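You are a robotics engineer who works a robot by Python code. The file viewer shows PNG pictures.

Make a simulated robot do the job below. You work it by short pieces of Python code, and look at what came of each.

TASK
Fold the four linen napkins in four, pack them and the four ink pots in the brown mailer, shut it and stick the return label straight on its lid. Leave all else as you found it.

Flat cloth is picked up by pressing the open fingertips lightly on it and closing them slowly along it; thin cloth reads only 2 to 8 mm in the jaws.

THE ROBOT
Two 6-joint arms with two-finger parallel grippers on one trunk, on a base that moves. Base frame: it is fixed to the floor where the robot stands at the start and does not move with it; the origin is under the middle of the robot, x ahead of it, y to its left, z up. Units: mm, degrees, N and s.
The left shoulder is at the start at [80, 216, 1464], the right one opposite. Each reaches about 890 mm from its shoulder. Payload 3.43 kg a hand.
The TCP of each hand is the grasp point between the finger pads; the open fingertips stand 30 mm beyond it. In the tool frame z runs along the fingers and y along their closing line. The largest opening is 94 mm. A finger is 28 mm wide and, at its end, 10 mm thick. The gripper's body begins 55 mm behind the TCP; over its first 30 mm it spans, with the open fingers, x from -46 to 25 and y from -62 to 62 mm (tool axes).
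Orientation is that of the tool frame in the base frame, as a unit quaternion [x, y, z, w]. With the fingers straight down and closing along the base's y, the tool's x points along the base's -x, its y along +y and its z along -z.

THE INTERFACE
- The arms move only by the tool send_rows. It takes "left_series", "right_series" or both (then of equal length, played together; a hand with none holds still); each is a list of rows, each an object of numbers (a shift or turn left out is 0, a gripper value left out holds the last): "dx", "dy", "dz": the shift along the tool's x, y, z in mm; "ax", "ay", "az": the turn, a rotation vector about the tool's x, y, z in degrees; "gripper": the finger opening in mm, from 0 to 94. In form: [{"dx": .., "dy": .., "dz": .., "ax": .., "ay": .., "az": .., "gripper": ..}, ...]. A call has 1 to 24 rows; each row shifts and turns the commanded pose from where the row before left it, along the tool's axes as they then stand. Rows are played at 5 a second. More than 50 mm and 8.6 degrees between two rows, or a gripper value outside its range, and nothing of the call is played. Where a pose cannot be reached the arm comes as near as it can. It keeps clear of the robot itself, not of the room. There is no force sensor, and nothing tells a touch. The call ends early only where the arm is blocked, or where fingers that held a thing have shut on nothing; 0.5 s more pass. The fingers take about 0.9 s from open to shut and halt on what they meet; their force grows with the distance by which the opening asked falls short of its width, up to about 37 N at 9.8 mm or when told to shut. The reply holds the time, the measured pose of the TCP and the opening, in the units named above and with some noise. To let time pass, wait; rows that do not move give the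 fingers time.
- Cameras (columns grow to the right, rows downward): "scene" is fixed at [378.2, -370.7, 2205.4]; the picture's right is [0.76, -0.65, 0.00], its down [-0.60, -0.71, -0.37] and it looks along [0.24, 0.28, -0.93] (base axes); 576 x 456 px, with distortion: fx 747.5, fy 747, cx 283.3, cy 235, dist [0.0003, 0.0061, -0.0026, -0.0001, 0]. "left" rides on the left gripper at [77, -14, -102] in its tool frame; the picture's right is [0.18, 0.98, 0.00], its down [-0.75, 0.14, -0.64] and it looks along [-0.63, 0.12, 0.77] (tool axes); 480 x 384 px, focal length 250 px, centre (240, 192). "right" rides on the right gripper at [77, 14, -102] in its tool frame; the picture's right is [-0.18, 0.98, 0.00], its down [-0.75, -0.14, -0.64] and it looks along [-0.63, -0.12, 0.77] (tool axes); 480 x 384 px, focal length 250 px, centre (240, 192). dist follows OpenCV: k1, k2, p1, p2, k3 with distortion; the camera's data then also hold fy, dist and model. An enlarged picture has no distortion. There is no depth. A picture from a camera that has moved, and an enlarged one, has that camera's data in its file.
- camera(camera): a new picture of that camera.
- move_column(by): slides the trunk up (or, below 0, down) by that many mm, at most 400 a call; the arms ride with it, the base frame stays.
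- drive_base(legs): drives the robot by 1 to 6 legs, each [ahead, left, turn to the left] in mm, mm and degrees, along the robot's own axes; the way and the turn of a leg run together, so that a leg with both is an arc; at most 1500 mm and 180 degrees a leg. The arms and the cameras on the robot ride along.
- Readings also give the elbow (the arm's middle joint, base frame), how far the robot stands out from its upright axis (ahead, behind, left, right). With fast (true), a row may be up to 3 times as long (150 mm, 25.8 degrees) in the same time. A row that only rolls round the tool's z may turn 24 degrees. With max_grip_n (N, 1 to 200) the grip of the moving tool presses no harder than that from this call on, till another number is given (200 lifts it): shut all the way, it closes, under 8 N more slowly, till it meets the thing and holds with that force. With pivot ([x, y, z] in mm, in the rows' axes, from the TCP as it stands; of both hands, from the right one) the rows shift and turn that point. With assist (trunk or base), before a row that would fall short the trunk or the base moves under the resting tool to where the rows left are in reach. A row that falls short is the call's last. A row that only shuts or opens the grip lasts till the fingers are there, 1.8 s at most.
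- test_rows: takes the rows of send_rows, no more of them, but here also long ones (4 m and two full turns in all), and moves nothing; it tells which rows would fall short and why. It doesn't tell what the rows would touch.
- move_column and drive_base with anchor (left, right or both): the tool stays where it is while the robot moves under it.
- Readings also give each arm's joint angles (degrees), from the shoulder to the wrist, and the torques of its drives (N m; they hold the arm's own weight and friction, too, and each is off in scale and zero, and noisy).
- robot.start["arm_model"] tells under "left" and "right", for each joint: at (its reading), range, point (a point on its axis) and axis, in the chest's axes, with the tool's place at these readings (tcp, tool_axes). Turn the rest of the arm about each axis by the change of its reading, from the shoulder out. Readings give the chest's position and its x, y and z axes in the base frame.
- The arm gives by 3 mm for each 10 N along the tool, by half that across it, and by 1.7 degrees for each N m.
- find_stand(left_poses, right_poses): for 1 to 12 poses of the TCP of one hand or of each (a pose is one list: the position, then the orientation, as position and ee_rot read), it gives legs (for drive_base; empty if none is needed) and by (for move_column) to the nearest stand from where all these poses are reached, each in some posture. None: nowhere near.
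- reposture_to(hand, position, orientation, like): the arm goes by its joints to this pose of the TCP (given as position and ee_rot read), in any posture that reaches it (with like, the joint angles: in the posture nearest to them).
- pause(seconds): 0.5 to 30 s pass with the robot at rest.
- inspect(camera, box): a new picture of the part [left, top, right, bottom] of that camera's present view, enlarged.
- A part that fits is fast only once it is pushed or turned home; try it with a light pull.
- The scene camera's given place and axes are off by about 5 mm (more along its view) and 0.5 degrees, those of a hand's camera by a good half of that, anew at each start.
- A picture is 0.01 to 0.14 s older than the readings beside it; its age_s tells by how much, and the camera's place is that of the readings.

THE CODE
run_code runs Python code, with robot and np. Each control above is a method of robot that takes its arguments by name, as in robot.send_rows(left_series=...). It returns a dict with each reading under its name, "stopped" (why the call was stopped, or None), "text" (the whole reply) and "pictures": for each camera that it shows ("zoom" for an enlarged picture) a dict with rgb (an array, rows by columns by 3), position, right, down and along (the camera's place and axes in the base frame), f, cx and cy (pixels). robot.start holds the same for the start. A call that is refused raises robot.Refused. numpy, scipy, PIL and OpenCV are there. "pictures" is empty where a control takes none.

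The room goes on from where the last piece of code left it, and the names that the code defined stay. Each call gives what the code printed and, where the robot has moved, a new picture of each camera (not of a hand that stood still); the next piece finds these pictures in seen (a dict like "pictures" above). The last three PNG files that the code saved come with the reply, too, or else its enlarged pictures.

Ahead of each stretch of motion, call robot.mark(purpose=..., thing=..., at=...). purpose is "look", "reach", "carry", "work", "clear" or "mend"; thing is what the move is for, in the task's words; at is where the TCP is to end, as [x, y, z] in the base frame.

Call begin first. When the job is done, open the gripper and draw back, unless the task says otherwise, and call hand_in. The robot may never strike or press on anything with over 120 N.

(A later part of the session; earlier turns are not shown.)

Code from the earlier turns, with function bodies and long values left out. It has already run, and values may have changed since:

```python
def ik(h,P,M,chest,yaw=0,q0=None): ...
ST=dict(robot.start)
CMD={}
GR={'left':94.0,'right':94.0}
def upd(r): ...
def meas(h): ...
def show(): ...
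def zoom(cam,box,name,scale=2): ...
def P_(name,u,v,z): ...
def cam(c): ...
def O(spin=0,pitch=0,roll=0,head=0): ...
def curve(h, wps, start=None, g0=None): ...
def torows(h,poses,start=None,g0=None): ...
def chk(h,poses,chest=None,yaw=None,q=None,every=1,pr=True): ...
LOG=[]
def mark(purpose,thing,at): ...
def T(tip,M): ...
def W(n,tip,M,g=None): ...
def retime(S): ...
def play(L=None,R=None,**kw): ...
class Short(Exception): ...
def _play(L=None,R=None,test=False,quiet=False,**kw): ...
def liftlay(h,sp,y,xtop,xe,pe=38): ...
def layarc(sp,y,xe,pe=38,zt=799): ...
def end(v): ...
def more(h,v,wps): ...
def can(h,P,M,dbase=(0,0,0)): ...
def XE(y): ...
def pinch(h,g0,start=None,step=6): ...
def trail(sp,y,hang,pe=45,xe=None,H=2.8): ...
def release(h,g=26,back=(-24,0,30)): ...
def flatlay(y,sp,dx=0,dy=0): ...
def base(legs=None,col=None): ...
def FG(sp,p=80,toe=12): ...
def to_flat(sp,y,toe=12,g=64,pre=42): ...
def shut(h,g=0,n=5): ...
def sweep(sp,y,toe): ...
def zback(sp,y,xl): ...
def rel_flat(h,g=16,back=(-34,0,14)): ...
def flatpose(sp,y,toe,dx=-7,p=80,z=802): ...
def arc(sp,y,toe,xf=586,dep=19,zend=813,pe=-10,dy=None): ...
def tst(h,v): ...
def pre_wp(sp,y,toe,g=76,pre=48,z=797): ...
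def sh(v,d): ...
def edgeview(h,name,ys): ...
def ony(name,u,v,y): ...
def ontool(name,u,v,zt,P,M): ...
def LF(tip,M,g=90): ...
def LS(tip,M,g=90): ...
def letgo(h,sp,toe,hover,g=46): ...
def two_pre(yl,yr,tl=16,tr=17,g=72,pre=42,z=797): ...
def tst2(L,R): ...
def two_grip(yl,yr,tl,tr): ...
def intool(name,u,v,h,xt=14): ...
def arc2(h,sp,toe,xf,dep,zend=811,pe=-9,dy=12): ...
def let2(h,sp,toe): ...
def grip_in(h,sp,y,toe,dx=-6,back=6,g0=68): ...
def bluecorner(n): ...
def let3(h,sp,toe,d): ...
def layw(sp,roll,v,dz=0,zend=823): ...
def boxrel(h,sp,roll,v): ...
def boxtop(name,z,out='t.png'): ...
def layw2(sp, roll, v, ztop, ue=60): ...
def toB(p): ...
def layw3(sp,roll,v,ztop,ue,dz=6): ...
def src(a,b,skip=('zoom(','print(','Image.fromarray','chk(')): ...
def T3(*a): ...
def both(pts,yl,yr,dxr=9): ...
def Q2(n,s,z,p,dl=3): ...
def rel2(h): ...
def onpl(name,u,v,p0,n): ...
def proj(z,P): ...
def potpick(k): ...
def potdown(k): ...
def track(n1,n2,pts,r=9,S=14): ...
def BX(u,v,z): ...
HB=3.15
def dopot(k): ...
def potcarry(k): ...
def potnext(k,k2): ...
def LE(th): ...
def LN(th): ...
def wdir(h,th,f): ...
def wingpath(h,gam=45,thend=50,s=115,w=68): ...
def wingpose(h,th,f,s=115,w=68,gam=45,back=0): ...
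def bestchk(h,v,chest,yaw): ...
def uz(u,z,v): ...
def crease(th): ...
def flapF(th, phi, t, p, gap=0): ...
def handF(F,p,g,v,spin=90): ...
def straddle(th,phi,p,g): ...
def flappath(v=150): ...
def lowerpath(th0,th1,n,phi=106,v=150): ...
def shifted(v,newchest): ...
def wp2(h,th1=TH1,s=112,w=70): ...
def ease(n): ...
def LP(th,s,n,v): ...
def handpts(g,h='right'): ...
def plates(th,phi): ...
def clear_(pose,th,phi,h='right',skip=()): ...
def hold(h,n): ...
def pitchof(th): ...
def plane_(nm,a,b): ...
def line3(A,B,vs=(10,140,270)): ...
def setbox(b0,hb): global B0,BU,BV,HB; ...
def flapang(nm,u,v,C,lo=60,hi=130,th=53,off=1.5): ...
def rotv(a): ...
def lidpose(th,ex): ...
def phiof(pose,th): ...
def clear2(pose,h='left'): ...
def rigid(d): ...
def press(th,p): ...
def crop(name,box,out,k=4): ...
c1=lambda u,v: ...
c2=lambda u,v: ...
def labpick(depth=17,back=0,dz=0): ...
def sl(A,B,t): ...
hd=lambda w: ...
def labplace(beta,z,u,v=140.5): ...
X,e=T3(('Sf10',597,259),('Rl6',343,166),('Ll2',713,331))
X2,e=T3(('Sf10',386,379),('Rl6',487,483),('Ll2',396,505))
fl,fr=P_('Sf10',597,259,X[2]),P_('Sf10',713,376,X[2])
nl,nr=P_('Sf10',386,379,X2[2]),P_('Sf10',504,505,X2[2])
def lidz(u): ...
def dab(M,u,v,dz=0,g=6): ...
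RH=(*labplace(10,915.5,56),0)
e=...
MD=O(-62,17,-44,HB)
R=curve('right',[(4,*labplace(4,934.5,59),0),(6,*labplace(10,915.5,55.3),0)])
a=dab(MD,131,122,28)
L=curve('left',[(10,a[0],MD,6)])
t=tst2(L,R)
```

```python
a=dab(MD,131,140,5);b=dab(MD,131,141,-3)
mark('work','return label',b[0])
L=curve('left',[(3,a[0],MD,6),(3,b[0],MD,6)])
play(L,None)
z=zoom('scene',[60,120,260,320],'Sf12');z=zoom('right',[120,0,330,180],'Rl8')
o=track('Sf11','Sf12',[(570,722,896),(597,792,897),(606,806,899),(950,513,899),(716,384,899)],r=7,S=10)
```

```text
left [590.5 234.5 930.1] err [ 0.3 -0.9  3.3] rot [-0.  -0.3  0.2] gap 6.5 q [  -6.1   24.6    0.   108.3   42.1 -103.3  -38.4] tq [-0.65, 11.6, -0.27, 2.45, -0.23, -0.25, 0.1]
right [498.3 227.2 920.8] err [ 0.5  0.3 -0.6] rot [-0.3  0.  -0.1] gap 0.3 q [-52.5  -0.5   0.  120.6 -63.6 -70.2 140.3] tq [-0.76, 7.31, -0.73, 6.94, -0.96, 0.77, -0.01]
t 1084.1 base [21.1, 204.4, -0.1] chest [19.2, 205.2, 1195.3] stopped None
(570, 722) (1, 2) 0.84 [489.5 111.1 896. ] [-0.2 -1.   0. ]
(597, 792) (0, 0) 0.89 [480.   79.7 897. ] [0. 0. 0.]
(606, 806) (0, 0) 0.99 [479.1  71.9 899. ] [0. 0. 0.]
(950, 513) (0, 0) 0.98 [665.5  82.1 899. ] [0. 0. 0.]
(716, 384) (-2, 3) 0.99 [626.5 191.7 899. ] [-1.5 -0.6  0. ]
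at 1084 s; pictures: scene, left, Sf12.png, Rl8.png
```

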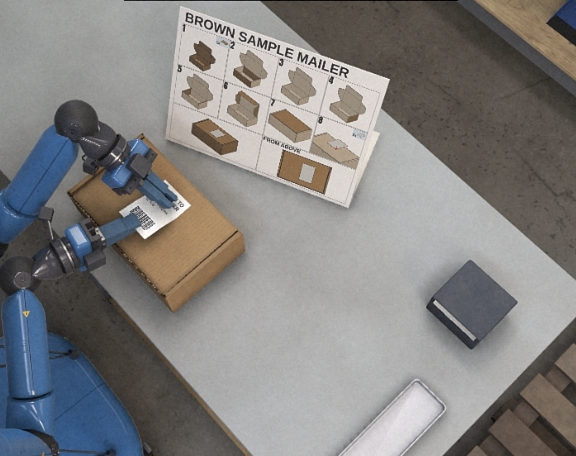

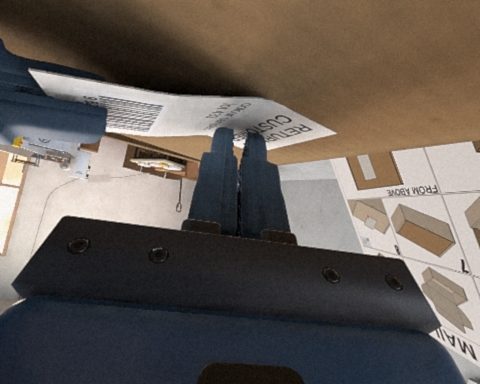

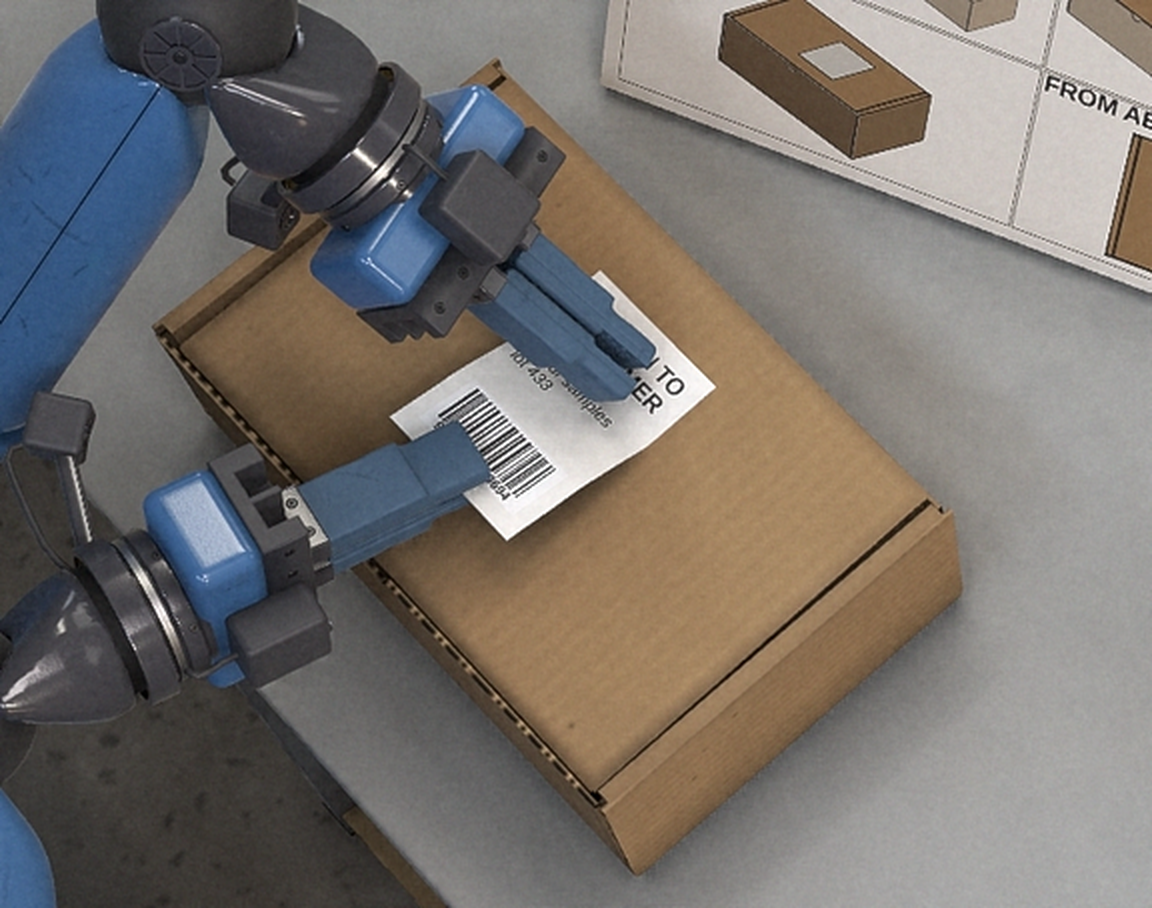

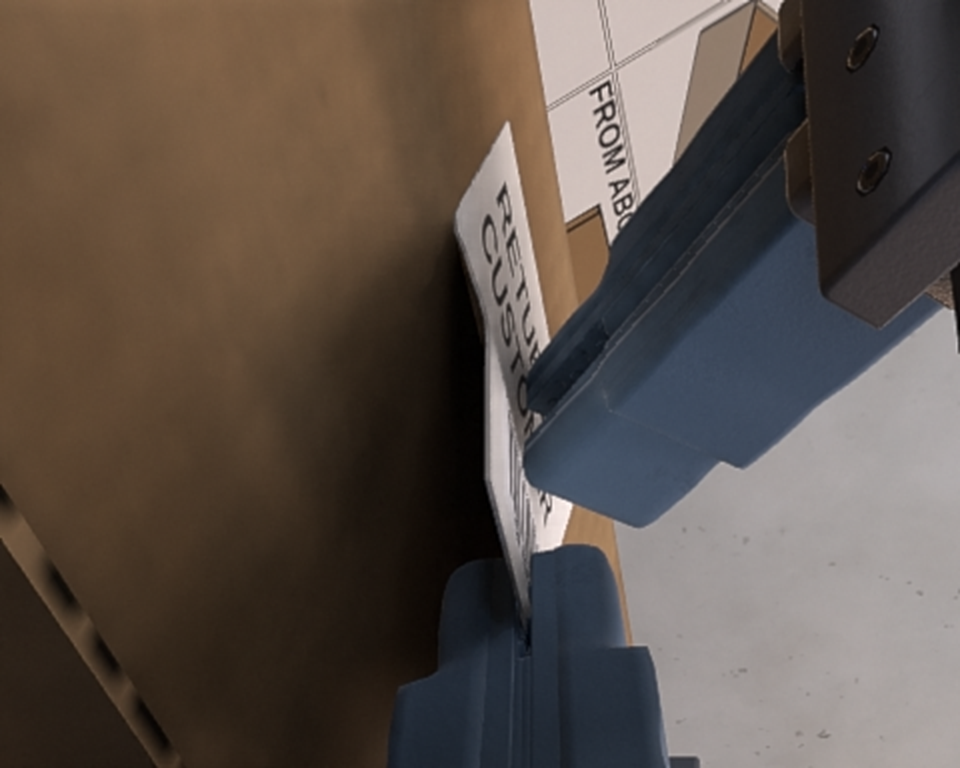

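```python
P0,M0=CMD['right']
Mr=O(-90,66,0,-4)
R=curve('right',[(3,P0-M0[:,2]*30+[0,0,1],M0,10),(2,P0-M0[:,2]*46+[0,-14,14],M0,14),W(7,BX(35,370,1000),Mr,30)],g0=10)
Q,E=chk('right',R);t=tst('right',R);print(t)
for p,M,g in R:
    X=np.array([toB(x) for x in p+handpts(g)@M.T]);m=(X[:,0]>-8)&(X[:,0]<195)&(X[:,1]<295)&(X[:,1]>-12)
    print(toB(p+30*M[:,2]).round(0),'lowest over box',X[m,2].min() if m.any() else None)
if 'every row' in t:
    mark('clear','return label',R[-1][0])
    play(None,[(P0+[0,0,1.5],M0,10.)],quiet=True)
    play(None,R)
    z=zoom('scene',[60,120,260,320],'Sf13');z=zoom('left',[0,0,480,200],'Ll4')
```

```text
right ik err max 35.7 at 11 min [-58.5  -7.  121.6 -66.  -81.1  96.5] max [ -7.3  -0.2 147.  -12.6 -71.8 140.5] end [ -7.3  -0.2 147.  -12.6 -81.1  96.5]
right hand would fall short: row 10, 11, 12 (row 10: joint 3 at its end (1 is at the shoulder); short by 34.0 mm and 2.0 degrees; the last pose is in reach with the trunk moved by 100.0 mm; with assist the robot looks for a place 
[ 45. 138. 916.] lowest over box 899.4
[ 35. 136. 919.] lowest over box 902.1
[ 26. 135. 922.] lowest over box 905.5
[ 16. 139. 929.] lowest over box 911.4
[ 10. 147. 938.] lowest over box 922.3
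[  9. 159. 946.] lowest over box 929.3
[  9. 179. 954.] lowest over box 936.6
[ 10. 205. 963.] lowest over box 944.3
[ 12. 237. 972.] lowest over box 952.3
[ 17. 276. 981.] lowest over box 960.7
[ 24. 320. 990.] lowest over box None
[  35.  370. 1000.] lowest over box None
at 1084 s; pictures: scene
```

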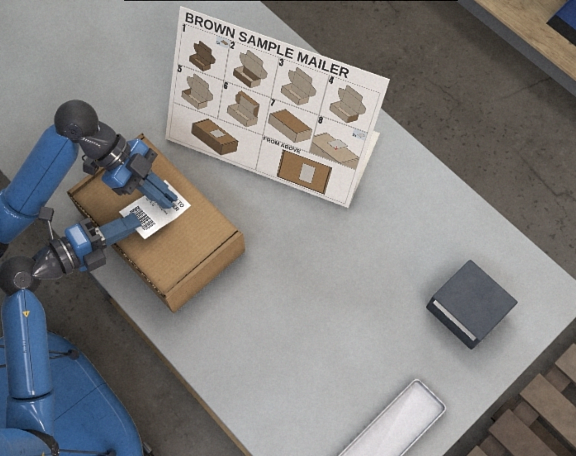

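```python
Mr=O(-90,72,0,-3)
R=curve('right',[(3,P0-M0[:,2]*30+[0,0,2],M0,10),W(3,BX(22,175,950),M0,14),W(4,BX(52,290,978),sl(M0,Mr,0.6),24),W(4,BX(115,410,985),Mr,34)],g0=10)
Q,E=chk('right',R);t=tst('right',R);print(t)
for p,M,g in R:
    X=np.array([toB(x) for x in p+handpts(g)@M.T]);m=(X[:,0]>-8)&(X[:,0]<195)&(X[:,1]<295)&(X[:,1]>-12)
    print(toB(p+30*M[:,2]).round(0),'lowest over box',X[m,2].min() if m.any() else None)
if 'every row' in t:
    mark('clear','return label',R[-1][0])
    play(None,[(P0+[0,0,2],M0,10.)],quiet=True)
    play(None,R)
    z=zoom('scene',[60,120,260,320],'Sf13');z=zoom('left',[0,0,480,200],'Ll4')
```

```text
right ik err max 0.0 at 7 min [-57.2  -7.8 121.9 -65.6 -74.9  89.3] max [  3.9   2.4 145.1   1.1 -67.6 140.5] end [  3.9   2.4 138.4   1.1 -68.8  89.3]
every row is in reach
[ 42. 137. 917.] lowest over box 899.8
[ 31. 136. 920.] lowest over box 902.7
[ 26. 135. 923.] lowest over box 906.5
[ 25. 142. 930.] lowest over box 912.8
[ 23. 157. 940.] lowest over box 922.2
[ 22. 175. 950.] lowest over box 931.2
[ 24. 197. 958.] lowest over box 938.6
[ 31. 227. 966.] lowest over box 946.2
[ 41. 259. 974.] lowest over box 952.6
[ 52. 290. 978.] lowest over box 956.4
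[ 64. 320. 981.] lowest over box 1033.8
[ 79. 349. 983.] lowest over box None
[ 96. 380. 985.] lowest over box 1011.5
[115. 410. 985.] lowest over box None
left [590.3 234.1 930. ] err [ 0.1 -1.3  3.2] rot [-0.  -0.3  0.2] gap 6.5 q [  -6.1   24.6    0.   108.4   42.1 -103.3  -38.4] tq [-1.15, 12.06, -0.67, 2.28, -0.27, -0.23, 0.07]
right [574.1 -40.9 993.8] err [-0.  -0.4 -0.5] rot [-0.2  0.   0. ] gap 34.3 q [  4.2   2.1   0.  138.5   1.2 -68.4  89.2] tq [-0.18, 7.47, -0.68, 5.41, -0.03, 1.37, -0.02]
t 1089.0 base [21.1, 204.3, -0.1] chest [19.2, 204.8, 1195.2] stopped None
at 1089 s; pictures: scene, right, Sf13.png, Ll4.png
```

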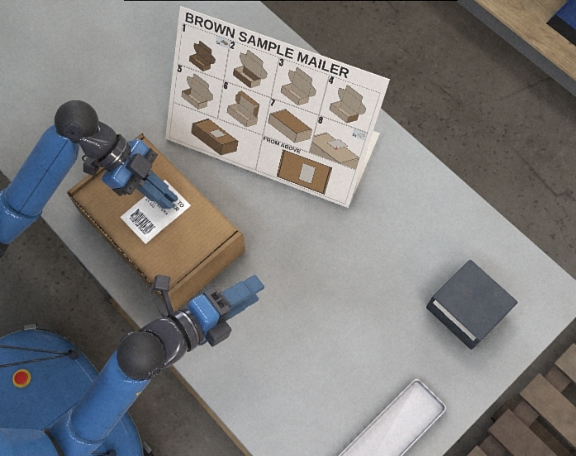

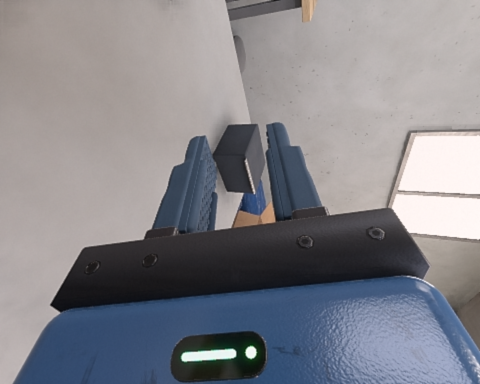

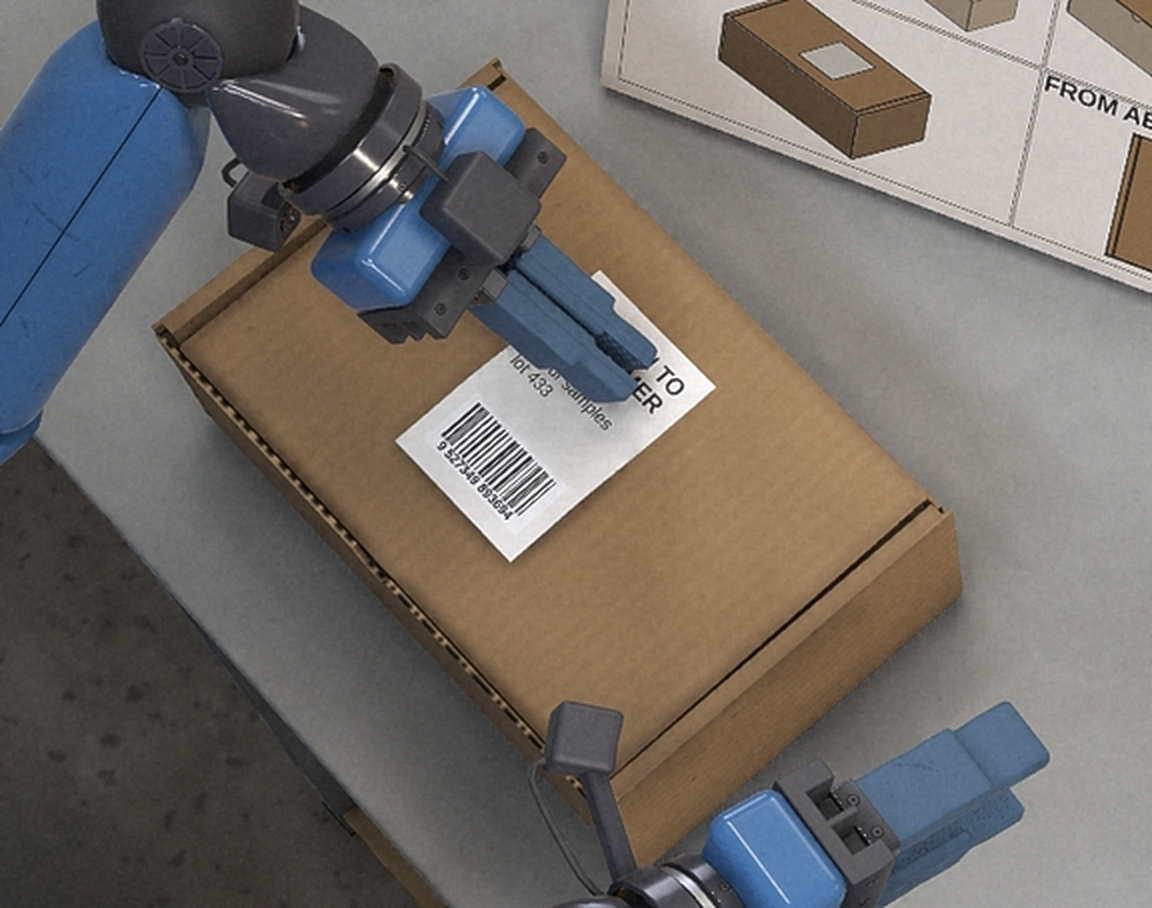

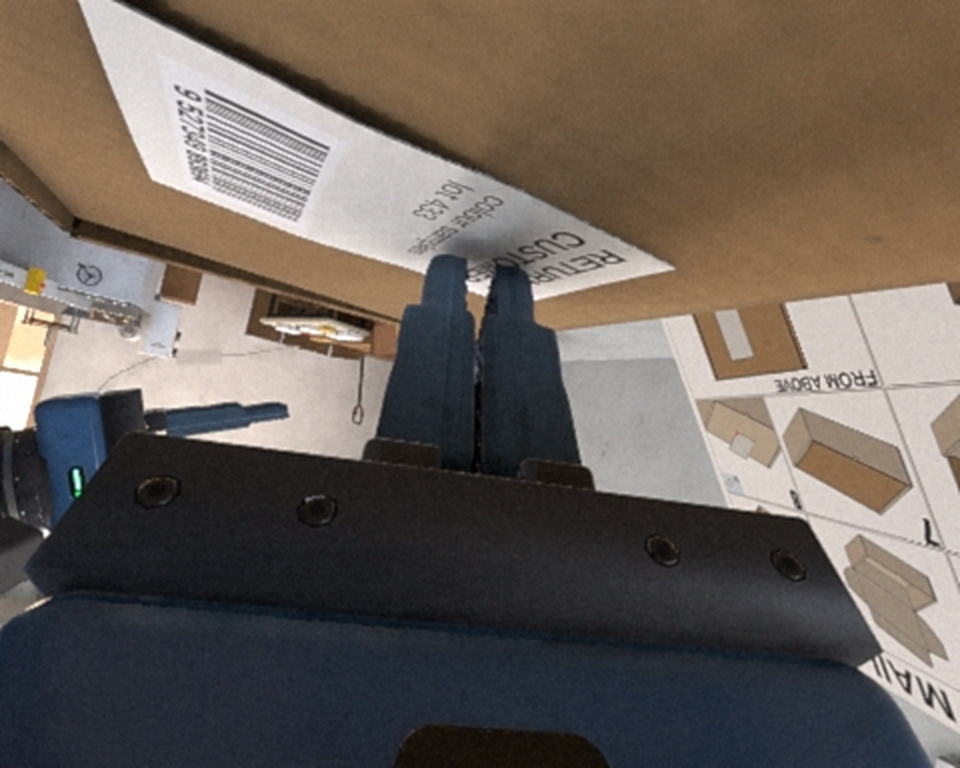

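```python
def dabs(u0,u1,dz):
    return curve('left',[(2,dab(MD,u0-4,141,10)[0],MD,6),(2,dab(MD,u1+4,141,10)[0],MD,6),(3,dab(MD,u1,141,dz)[0],MD,6)])
mark('work','return label',dab(MD,90,141,-4)[0])
r=play(dabs(131,90,-4),None)
z=zoom('scene',[60,120,260,320],'Sf14')
o=track('Sf13','Sf14',[(440,590,896),(161,333,899),(950,513,899),(714,386,899),(510,560,897)],r=7,S=10)
```

```text
left [548.8 232.2 928.4] err [-0.5 -0.7  3.5] rot [-0.2 -0.2  0.1] gap 6.5 q [  -7.1   19.3    0.   116.8   42.1 -105.2  -35.7] tq [-0.68, 10.44, -0.15, 1.84, -0.27, -0.41, -0.02]
right [573.5 -40.7 993.9] err [-0.6 -0.2 -0.4] rot [-0.3 -0.1  0.1] gap 34.3 q [  4.1   2.    0.  138.5   1.  -68.3  89.3] tq [-0.18, 7.56, -0.65, 5.29, 0.03, 1.29, -0.06]
t 1090.9 base [21.0, 204.4, -0.1] chest [18.7, 205.1, 1195.4] stopped None
(440, 590) (7, 10) 0.86 [482.5 192.1 896. ] [-0.4 -5.5  0. ]
(161, 333) (0, 0) 0.98 [459.7 362.6 899. ] [0. 0. 0.]
(950, 513) (0, 0) 0.98 [665.5  82.1 899. ] [0. 0. 0.]
(714, 386) (0, 0) 1.0 [625.3 191.6 899. ] [0. 0. 0.]
(510, 560) (1, 2) 0.98 [512.5 183.8 897. ] [-0.2 -1.  -0. ]
at 1091 s; pictures: scene, left, Sf14.png
```

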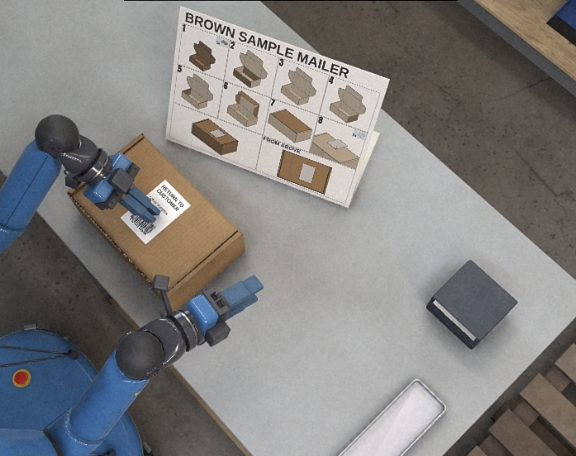

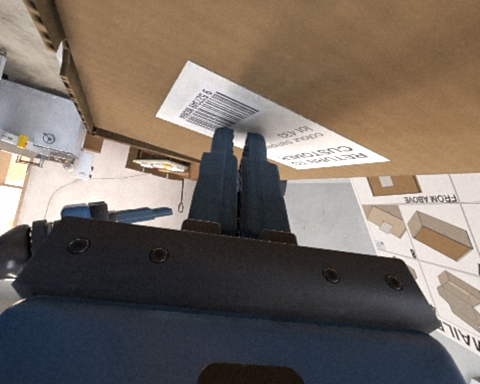

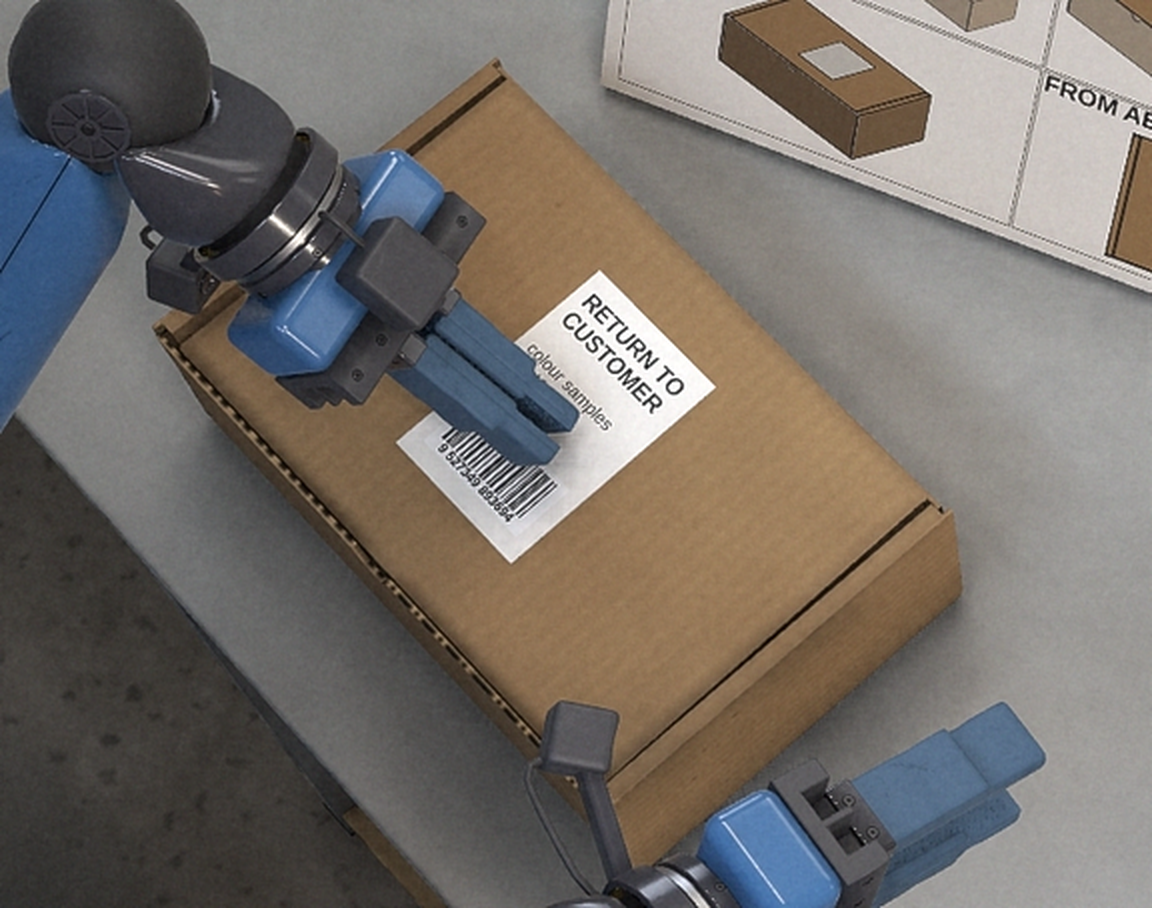

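```python
print(toB(P_('Sf13',603,399,898)),toB(P_('Sf14',531,463,897)))
mark('work','return label',dab(MD,54,141,-4.5)[0])
r=play(dabs(90,54,-4.5),None)
z=zoom('scene',[60,120,260,320],'Sf15')
o=track('Sf14','Sf15',[(950,513,899),(714,386,899),(510,560,897),(598,272,899)],r=7,S=10)
```

```text
[113.6 150.1 898. ] [ 72.8 151.5 897. ]
left [513.2 229.8 927. ] err [-0.1 -1.   3.4] rot [-0.  -0.3  0.2] gap 6.5 q [  -8.1   14.7    0.   123.6   41.9 -106.5  -33.6] tq [-0.14, 9.33, -0.61, 2.62, -0.07, -0.24, 0.02]
right [573.4 -40.7 994. ] err [-0.7 -0.2 -0.3] rot [-0.3 -0.1  0.1] gap 34.3 q [  4.1   2.    0.  138.5   1.  -68.3  89.3] tq [-0.09, 7.41, -0.72, 5.22, 0.04, 1.34, -0.05]
t 1092.7 base [21.1, 204.4, -0.1] chest [18.6, 205.1, 1195.4] stopped None
(950, 513) (0, 0) 0.99 [665.5  82.1 899. ] [0. 0. 0.]
(714, 386) (0, 0) 1.0 [625.3 191.6 899. ] [0. 0. 0.]
(510, 560) (0, 0) 1.0 [512.5 183.8 897. ] [0. 0. 0.]
(598, 272) (0, 0) 1.0 [619.7 266.2 899. ] [0. 0. 0.]
at 1093 s; pictures: scene, left, Sf15.png
```

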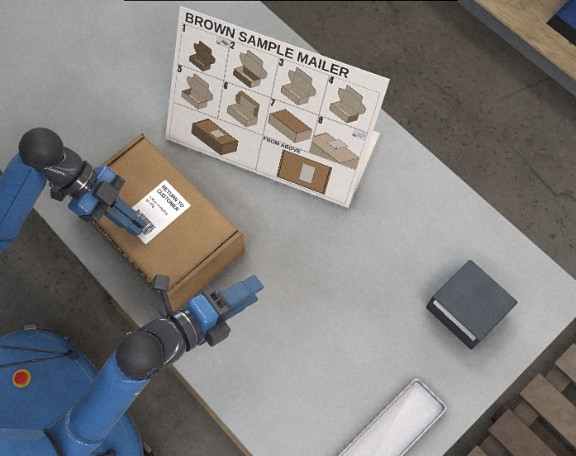

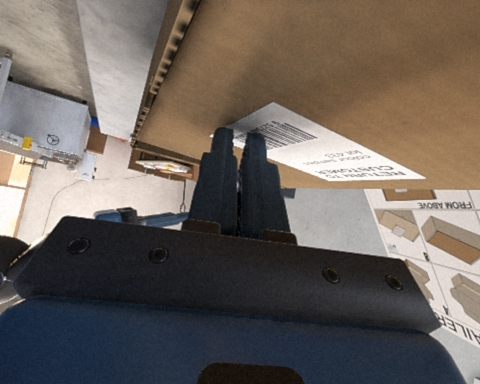

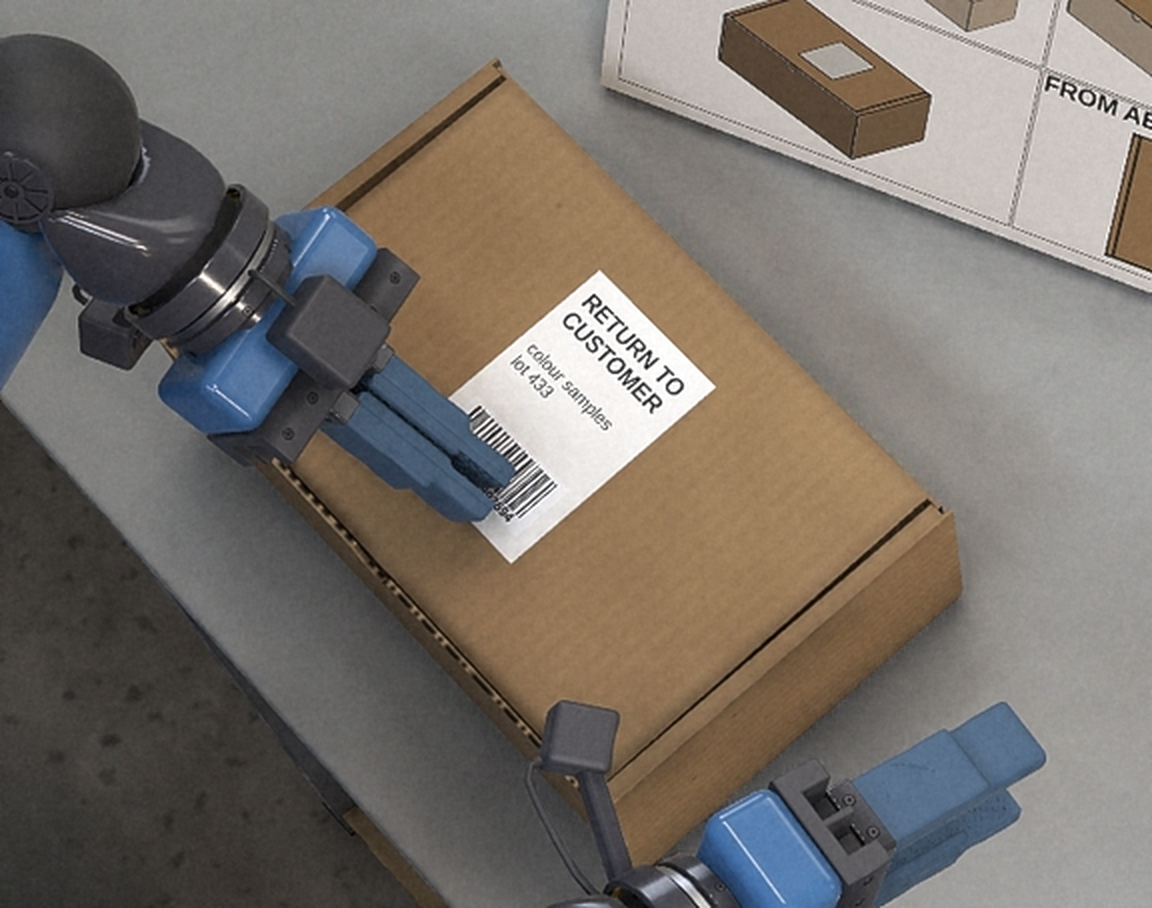

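```python
Pm,Mm=meas('left');X=np.array([toB(x) for x in Pm+handpts(6.5,'left')@Mm.T]);print(X[np.argsort(X[:,2])[:8]])
L=curve('left',[(1,dab(MD,54,141,-2.0)[0],MD,6),(5,dab(MD,72,141,-1.7)[0],MD,6)])
mark('work','return label',L[-1][0])
play(L,None)
z=zoom('scene',[60,120,260,320],'Sf16')
o=track('Sf15','Sf16',[(950,513,899),(498,62,899),(714,386,899),(510,560,897),(598,272,899)],r=7,S=30)
```

```text
[[ 54.2 142.  895.8]
 [ 47.6 144.4 896.1]
 [ 41.5 146.6 896.4]
 [ 34.9 148.9 896.8]
 [ 56.1 138.2 898.4]
 [ 46.7 141.6 898.9]
 [ 40.6 143.8 899.2]
 [ 31.2 147.1 899.7]]
left [530.9 230.3 927.8] err [-0.4 -1.6  1. ] rot [0.2 0.1 0.2] gap 6.5 q [  -7.7   17.1    0.   120.4   42.  -106.2  -34.3] tq [-0.53, 12.31, -0.15, 3.35, 0.2, 0.17, -0.01]
right [574.3 -40.8 993.4] err [ 0.2 -0.3 -0.9] rot [-0.2 -0.1  0. ] gap 34.3 q [  4.1   2.    0.  138.5   1.  -68.3  89.3] tq [-0.16, 7.74, -0.73, 5.35, 0.05, 1.26, -0.05]
t 1094.3 base [21.1, 204.4, -0.1] chest [19.6, 205.1, 1195.2] stopped None
(950, 513) (0, 0) 0.98 [665.5  82.1 899. ] [0. 0. 0.]
(498, 62) (0, 0) 0.99 [647.4 377.1 899. ] [0. 0. 0.]
(714, 386) (0, 0) 1.0 [625.3 191.6 899. ] [0. 0. 0.]
(510, 560) (0, 0) 1.0 [512.5 183.8 897. ] [0. 0. 0.]
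(598, 272) (0, 0) 1.0 [619.7 266.2 899. ] [0. 0. 0.]
at 1094 s; pictures: scene, left, Sf16.png
```

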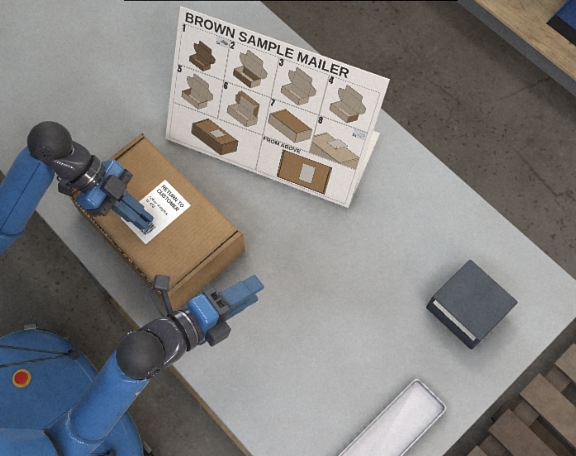

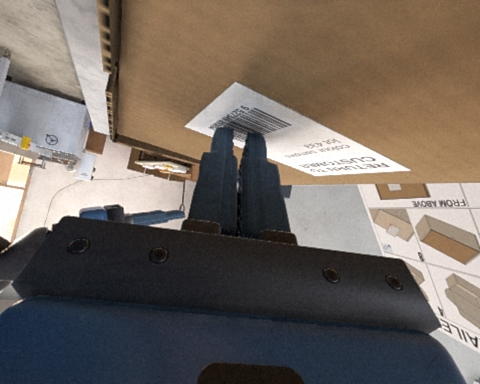

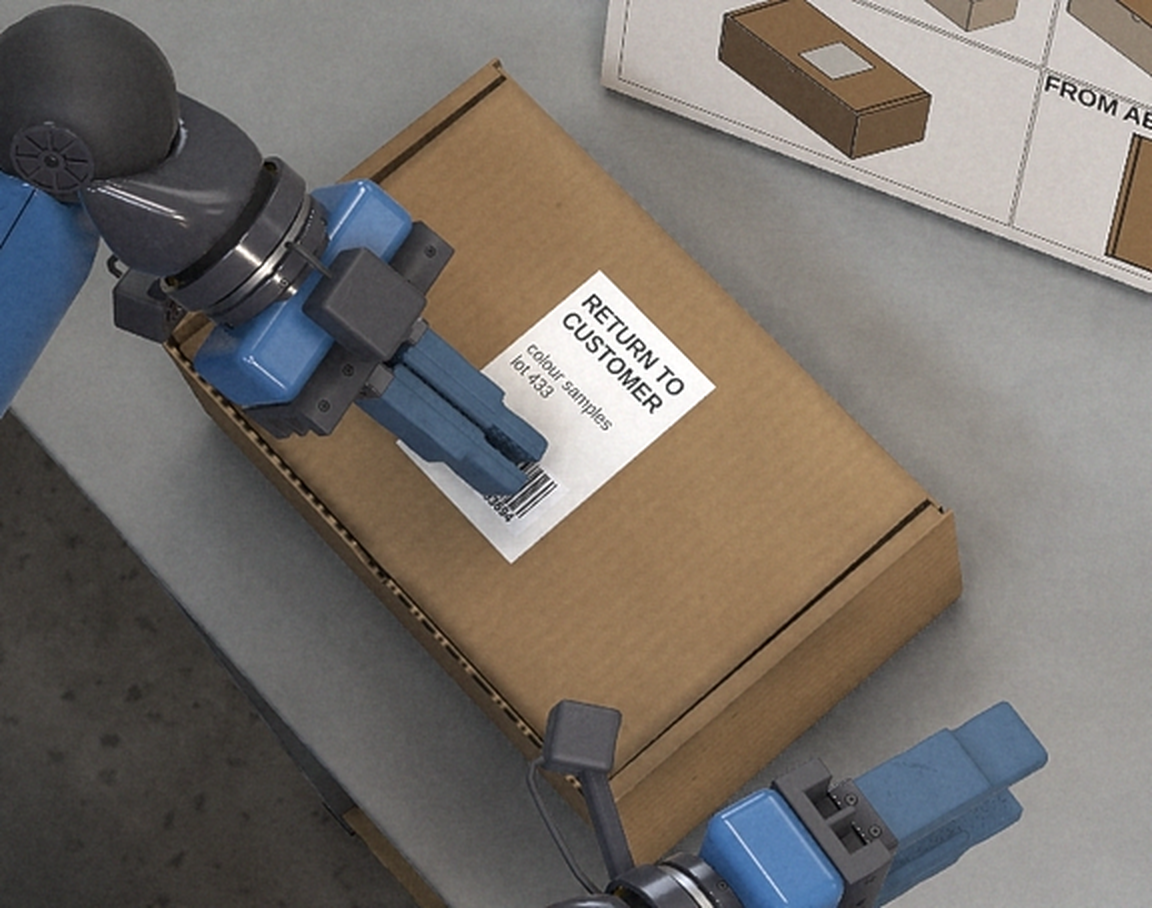

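```python
L1=curve('left',[(7,dab(MD,143,141,-1.0)[0],MD,6)])
Mf=O(-72,36,-42,HB)
L2=curve('left',[(3,dab(MD,143,128,30)[0],MD,6),W(8,BX(130,-110,975),Mf,50)],start=end(L1),g0=6)
Q,E=chk('left',L1+L2);print([round((p+handpts(g,'left')@M.T)[:,2].min()) for p,M,g in L2],[clear2(a) for a in L2]);t=tst('left',L1+L2);print(t)
if 'every row' in t:
    mark('work','return label',L1[-1][0]);play(L1,None,quiet=True);print(LOG[-1]['left_joint torques'],np.array(LOG[-1]['left_position'])-L1[-1][0])
    mark('clear','return label',L2[-1][0]);play(L2,None)
    z=zoom('scene',[60,120,260,320],'Sf17');z=zoom('left',[0,0,480,384],'Ll5')
    o=track('Sf15','Sf17',[(950,513,899),(498,62,899),(714,386,899),(510,560,897),(598,272,899)],r=7,S=30)
```

```text
left ik err max 0.0 at 12 min [  -7.    18.2  105.9   42.  -113.8  -72.1] max [  29.1   28.7  118.4   60.  -102.9  -35.1] end [  29.1   27.7  113.5   60.  -113.8  -72.1]
[910, 921, 929, 936, 941, 945, 949, 952, 954, 954, 953] [133, 135, 135, 134, 132, 128, 121, 113, 103, 91, 78]
every row is in reach
[-0.48, 14.18, -0.37, 3.06, 0.17, 0.04, 0.02] [-0.5 -1.1  1.6]
left [573.1 495.9 993.8] err [ 0.6 -1.4  0.8] rot [ 0.2  0.3 -0.2] gap 50.5 q [  28.6   28.     0.   113.5   59.7 -114.   -71.6] tq [-0.75, 15.23, -0.3, 4.33, 0.57, 0.65, 0.0]
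right [574.6 -41.  993.2] err [ 0.5 -0.5 -1.1] rot [-0.2 -0.1  0. ] gap 34.3 q [  4.1   2.    0.  138.5   1.  -68.3  89.3] tq [-0.45, 7.99, -0.66, 5.32, 0.01, 1.25, -0.05]
t 1099.0 base [21.1, 204.4, -0.1] chest [20.0, 204.8, 1195.2] stopped None
(950, 513) (0, 0) 0.98 [665.5  82.1 899. ] [0. 0. 0.]
(498, 62) (0, 0) 0.98 [647.4 377.1 899. ] [0. 0. 0.]
(714, 386) (0, 0) 1.0 [625.3 191.6 899. ] [0. 0. 0.]
(510, 560) (0, 0) 0.99 [512.5 183.8 897. ] [0. 0. 0.]
(598, 272) (0, 0) 1.0 [619.7 266.2 899. ] [0. 0. 0.]
at 1099 s; pictures: scene, left, Sf17.png, Ll5.png
```

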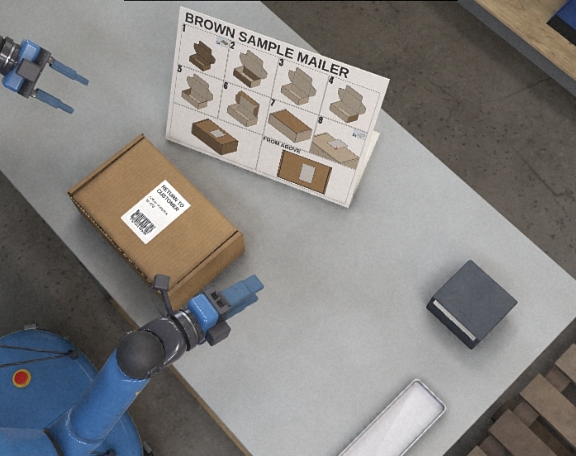

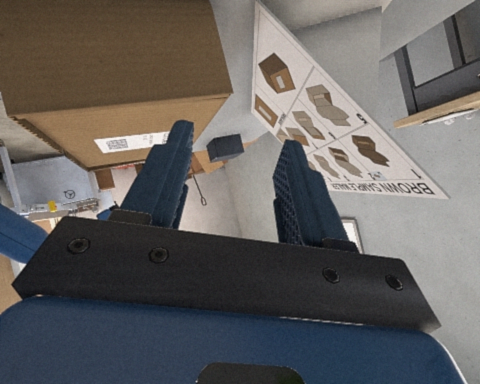

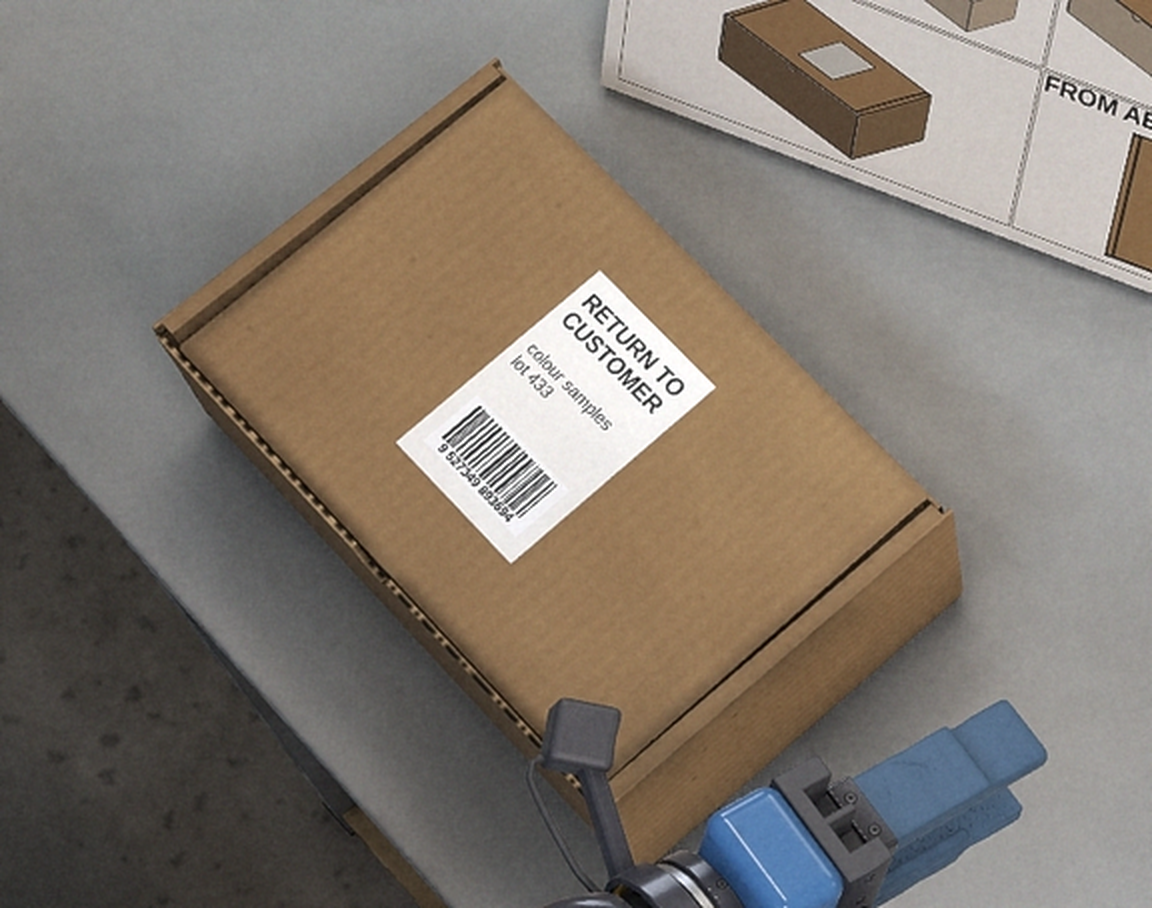

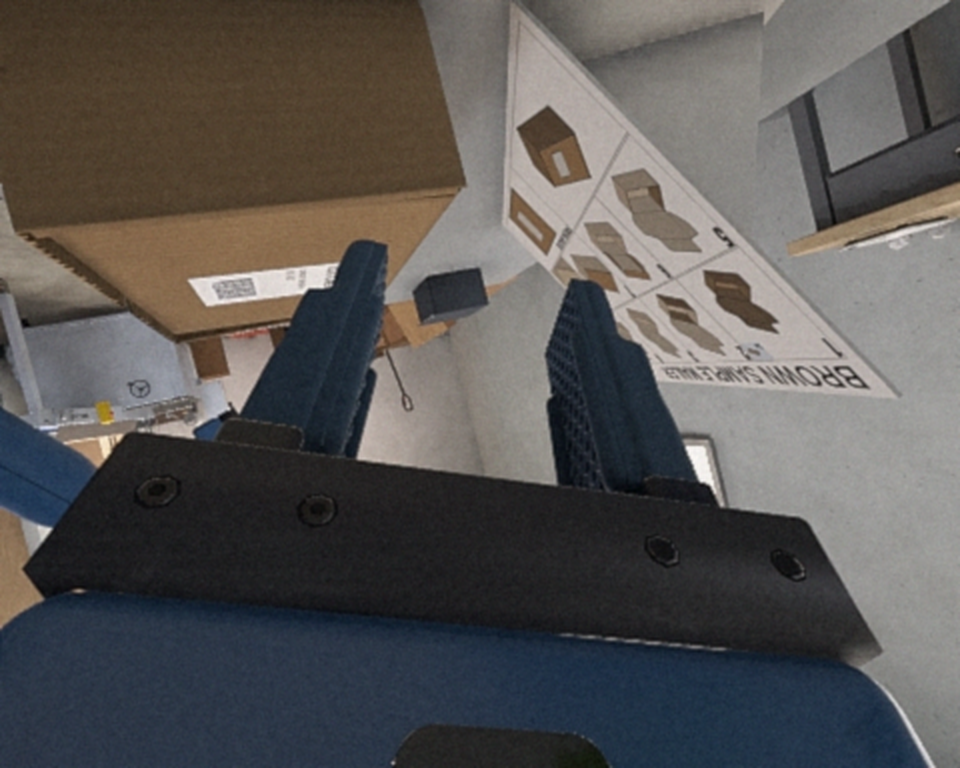

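```python
upd(robot.pause(seconds=3))
z=zoom('scene',[60,120,260,320],'Sf18');z=zoom('scene',[0,0,576,456],'Send')
c={k:P_('Sf18',*a,lidz(u)) for k,a,u in (('NL',(396,441),36),('NR',(511,563),36),('FL',(600,270),150),('FR',(716,386),150))}
print({k:toB(p) for k,p in c.items()},'axis',hd(c['FL']+c['FR']-c['NL']-c['NR']),'cross',hd(c['NL']+c['FL']-c['NR']-c['FR'])-90,'box',HB)
o=track('Sf17','Sf18',[(950,513,899),(498,62,899),(714,386,899),(510,560,897),(175,343,895)],r=7,S=10)
o=track('Sall','Send',[(772,160,1070),(696,405,800),(937,522,872),(1028,600,872),(834,757,812),(886,810,812)],r=7,S=10)
for h in('left','right'):
    P,M=meas(h);X=np.array([toB(x) for x in P+handpts(GR[h],h)@M.T]);d=np.linalg.norm(X-np.clip(X,[-3,-9,800],[187,290,900]),axis=1);print(h,'distance to box',d.min().round())
```

```text
{'NL': array([ 38. , 104.4, 896.4]), 'NR': array([ 38. , 180.3, 896.4]), 'FL': array([151.6, 103.2, 898.9]), 'FR': array([152.1, 178.8, 898.9])} axis 4.084354029432228 cross 3.6224198378731955 box 3.4
(950, 513) (0, 0) 0.99 [665.5  82.1 899. ] [0. 0. 0.]
(498, 62) (0, 0) 0.99 [647.4 377.1 899. ] [0. 0. 0.]
(714, 386) (0, 0) 1.0 [625.3 191.6 899. ] [0. 0. 0.]
(510, 560) (0, 0) 1.0 [512.5 183.8 897. ] [0. 0. 0.]
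(175, 343) (0, 0) 1.0 [461.9 357.  895. ] [0. 0. 0.]
(772, 160) (0, 0) 1.0 [1011.9   86.7 1070. ] [0. 0. 0.]
(696, 405) (0, 0) 1.0 [896.   26.4 800. ] [0. 0. 0.]
(937, 522) (0, 0) 1.0 [ 964.7 -233.5  872. ] [0. 0. 0.]
(1028, 600) (0, 0) 1.0 [ 974.6 -343.3  872. ] [0. 0. 0.]
(834, 757) (0, 0) 0.53 [ 748.7 -330.8  812. ] [0. 0. 0.]
(886, 810) (0, 0) 0.89 [ 751.6 -397.5  812. ] [0. 0. 0.]
left distance to box 110.0
right distance to box 98.0
at 1102 s; pictures: scene, Sf18.png, Send.png
```

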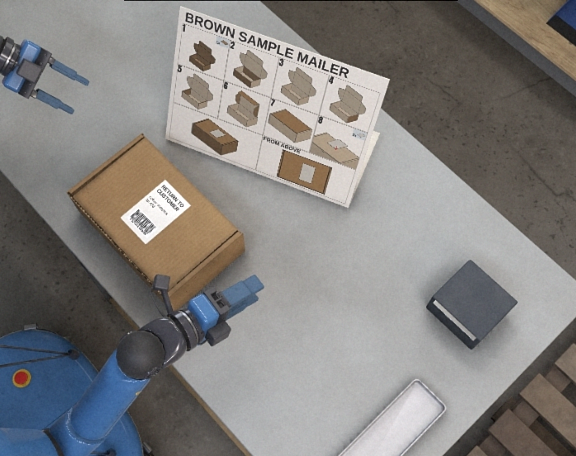

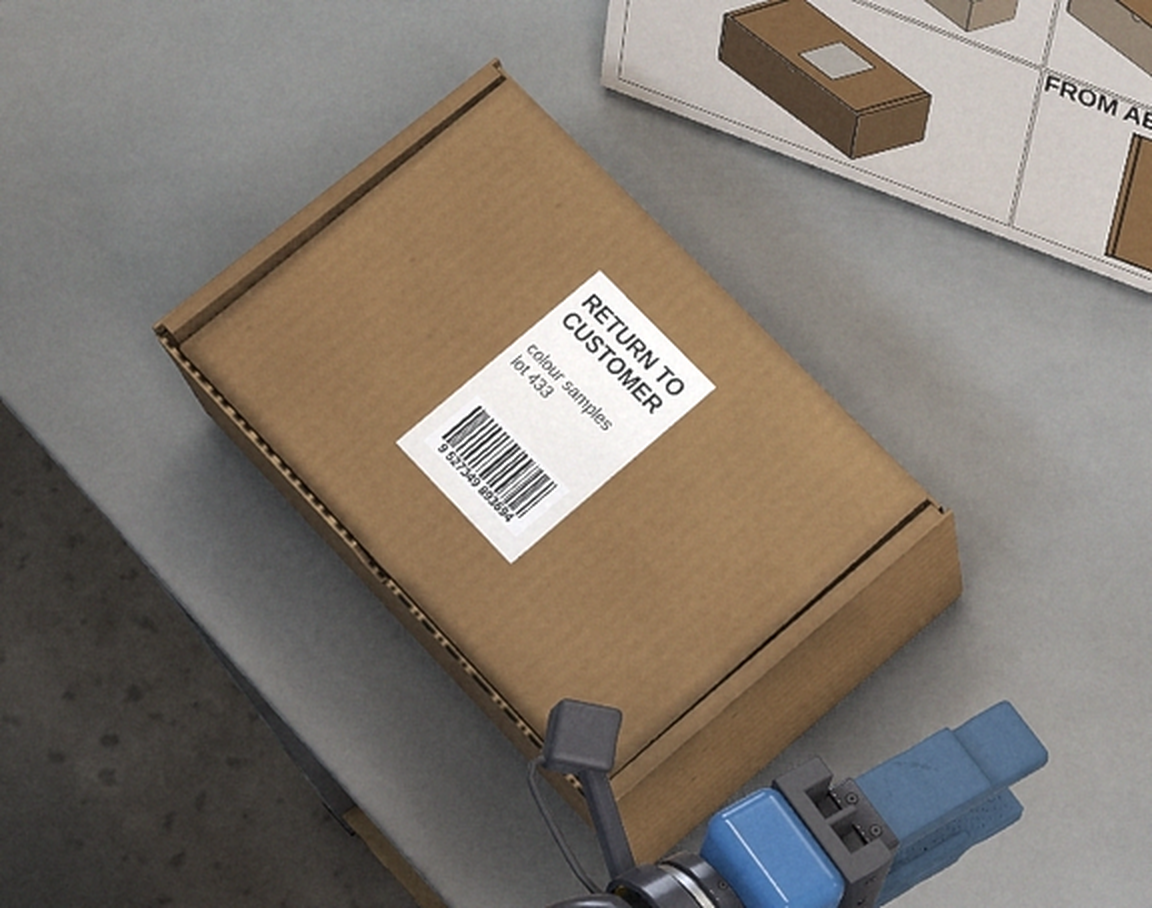

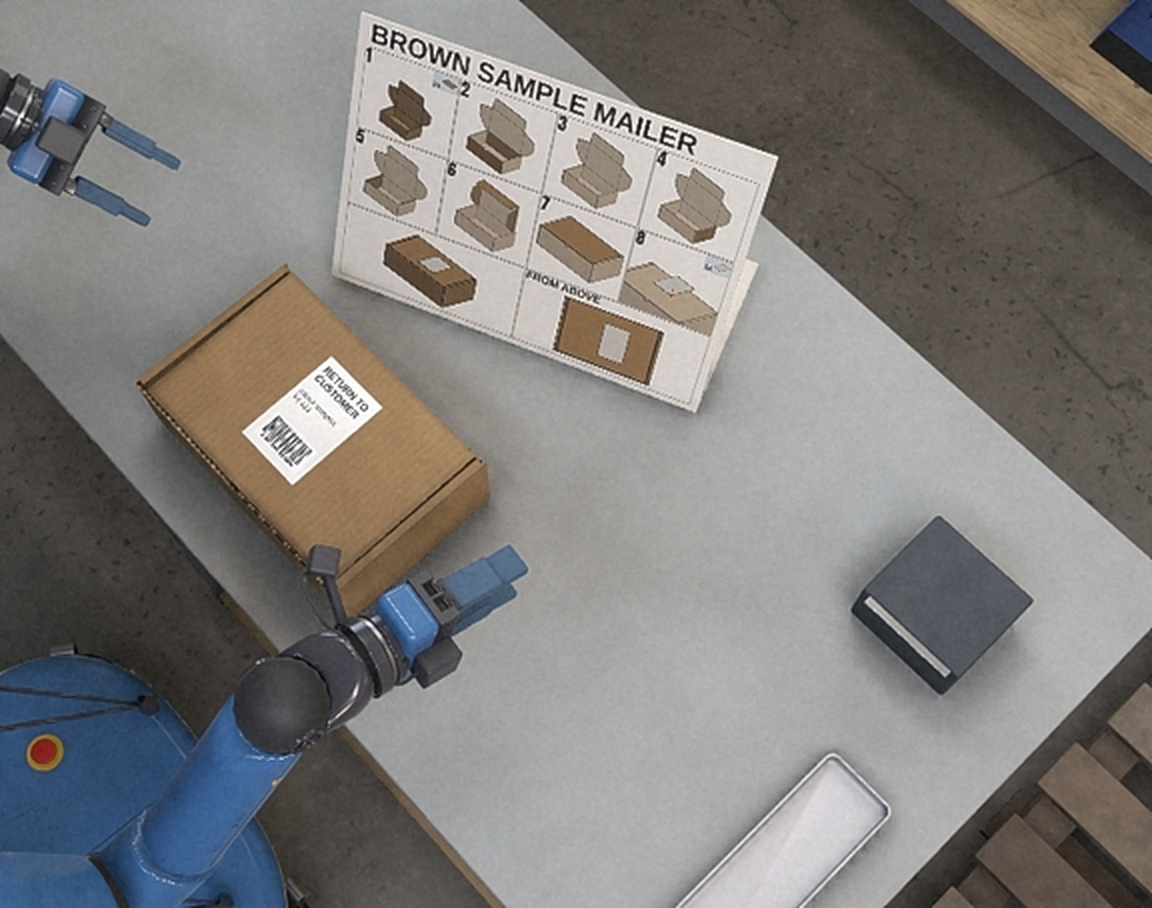

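Request:
hand_in()

```text
Handed in.
```

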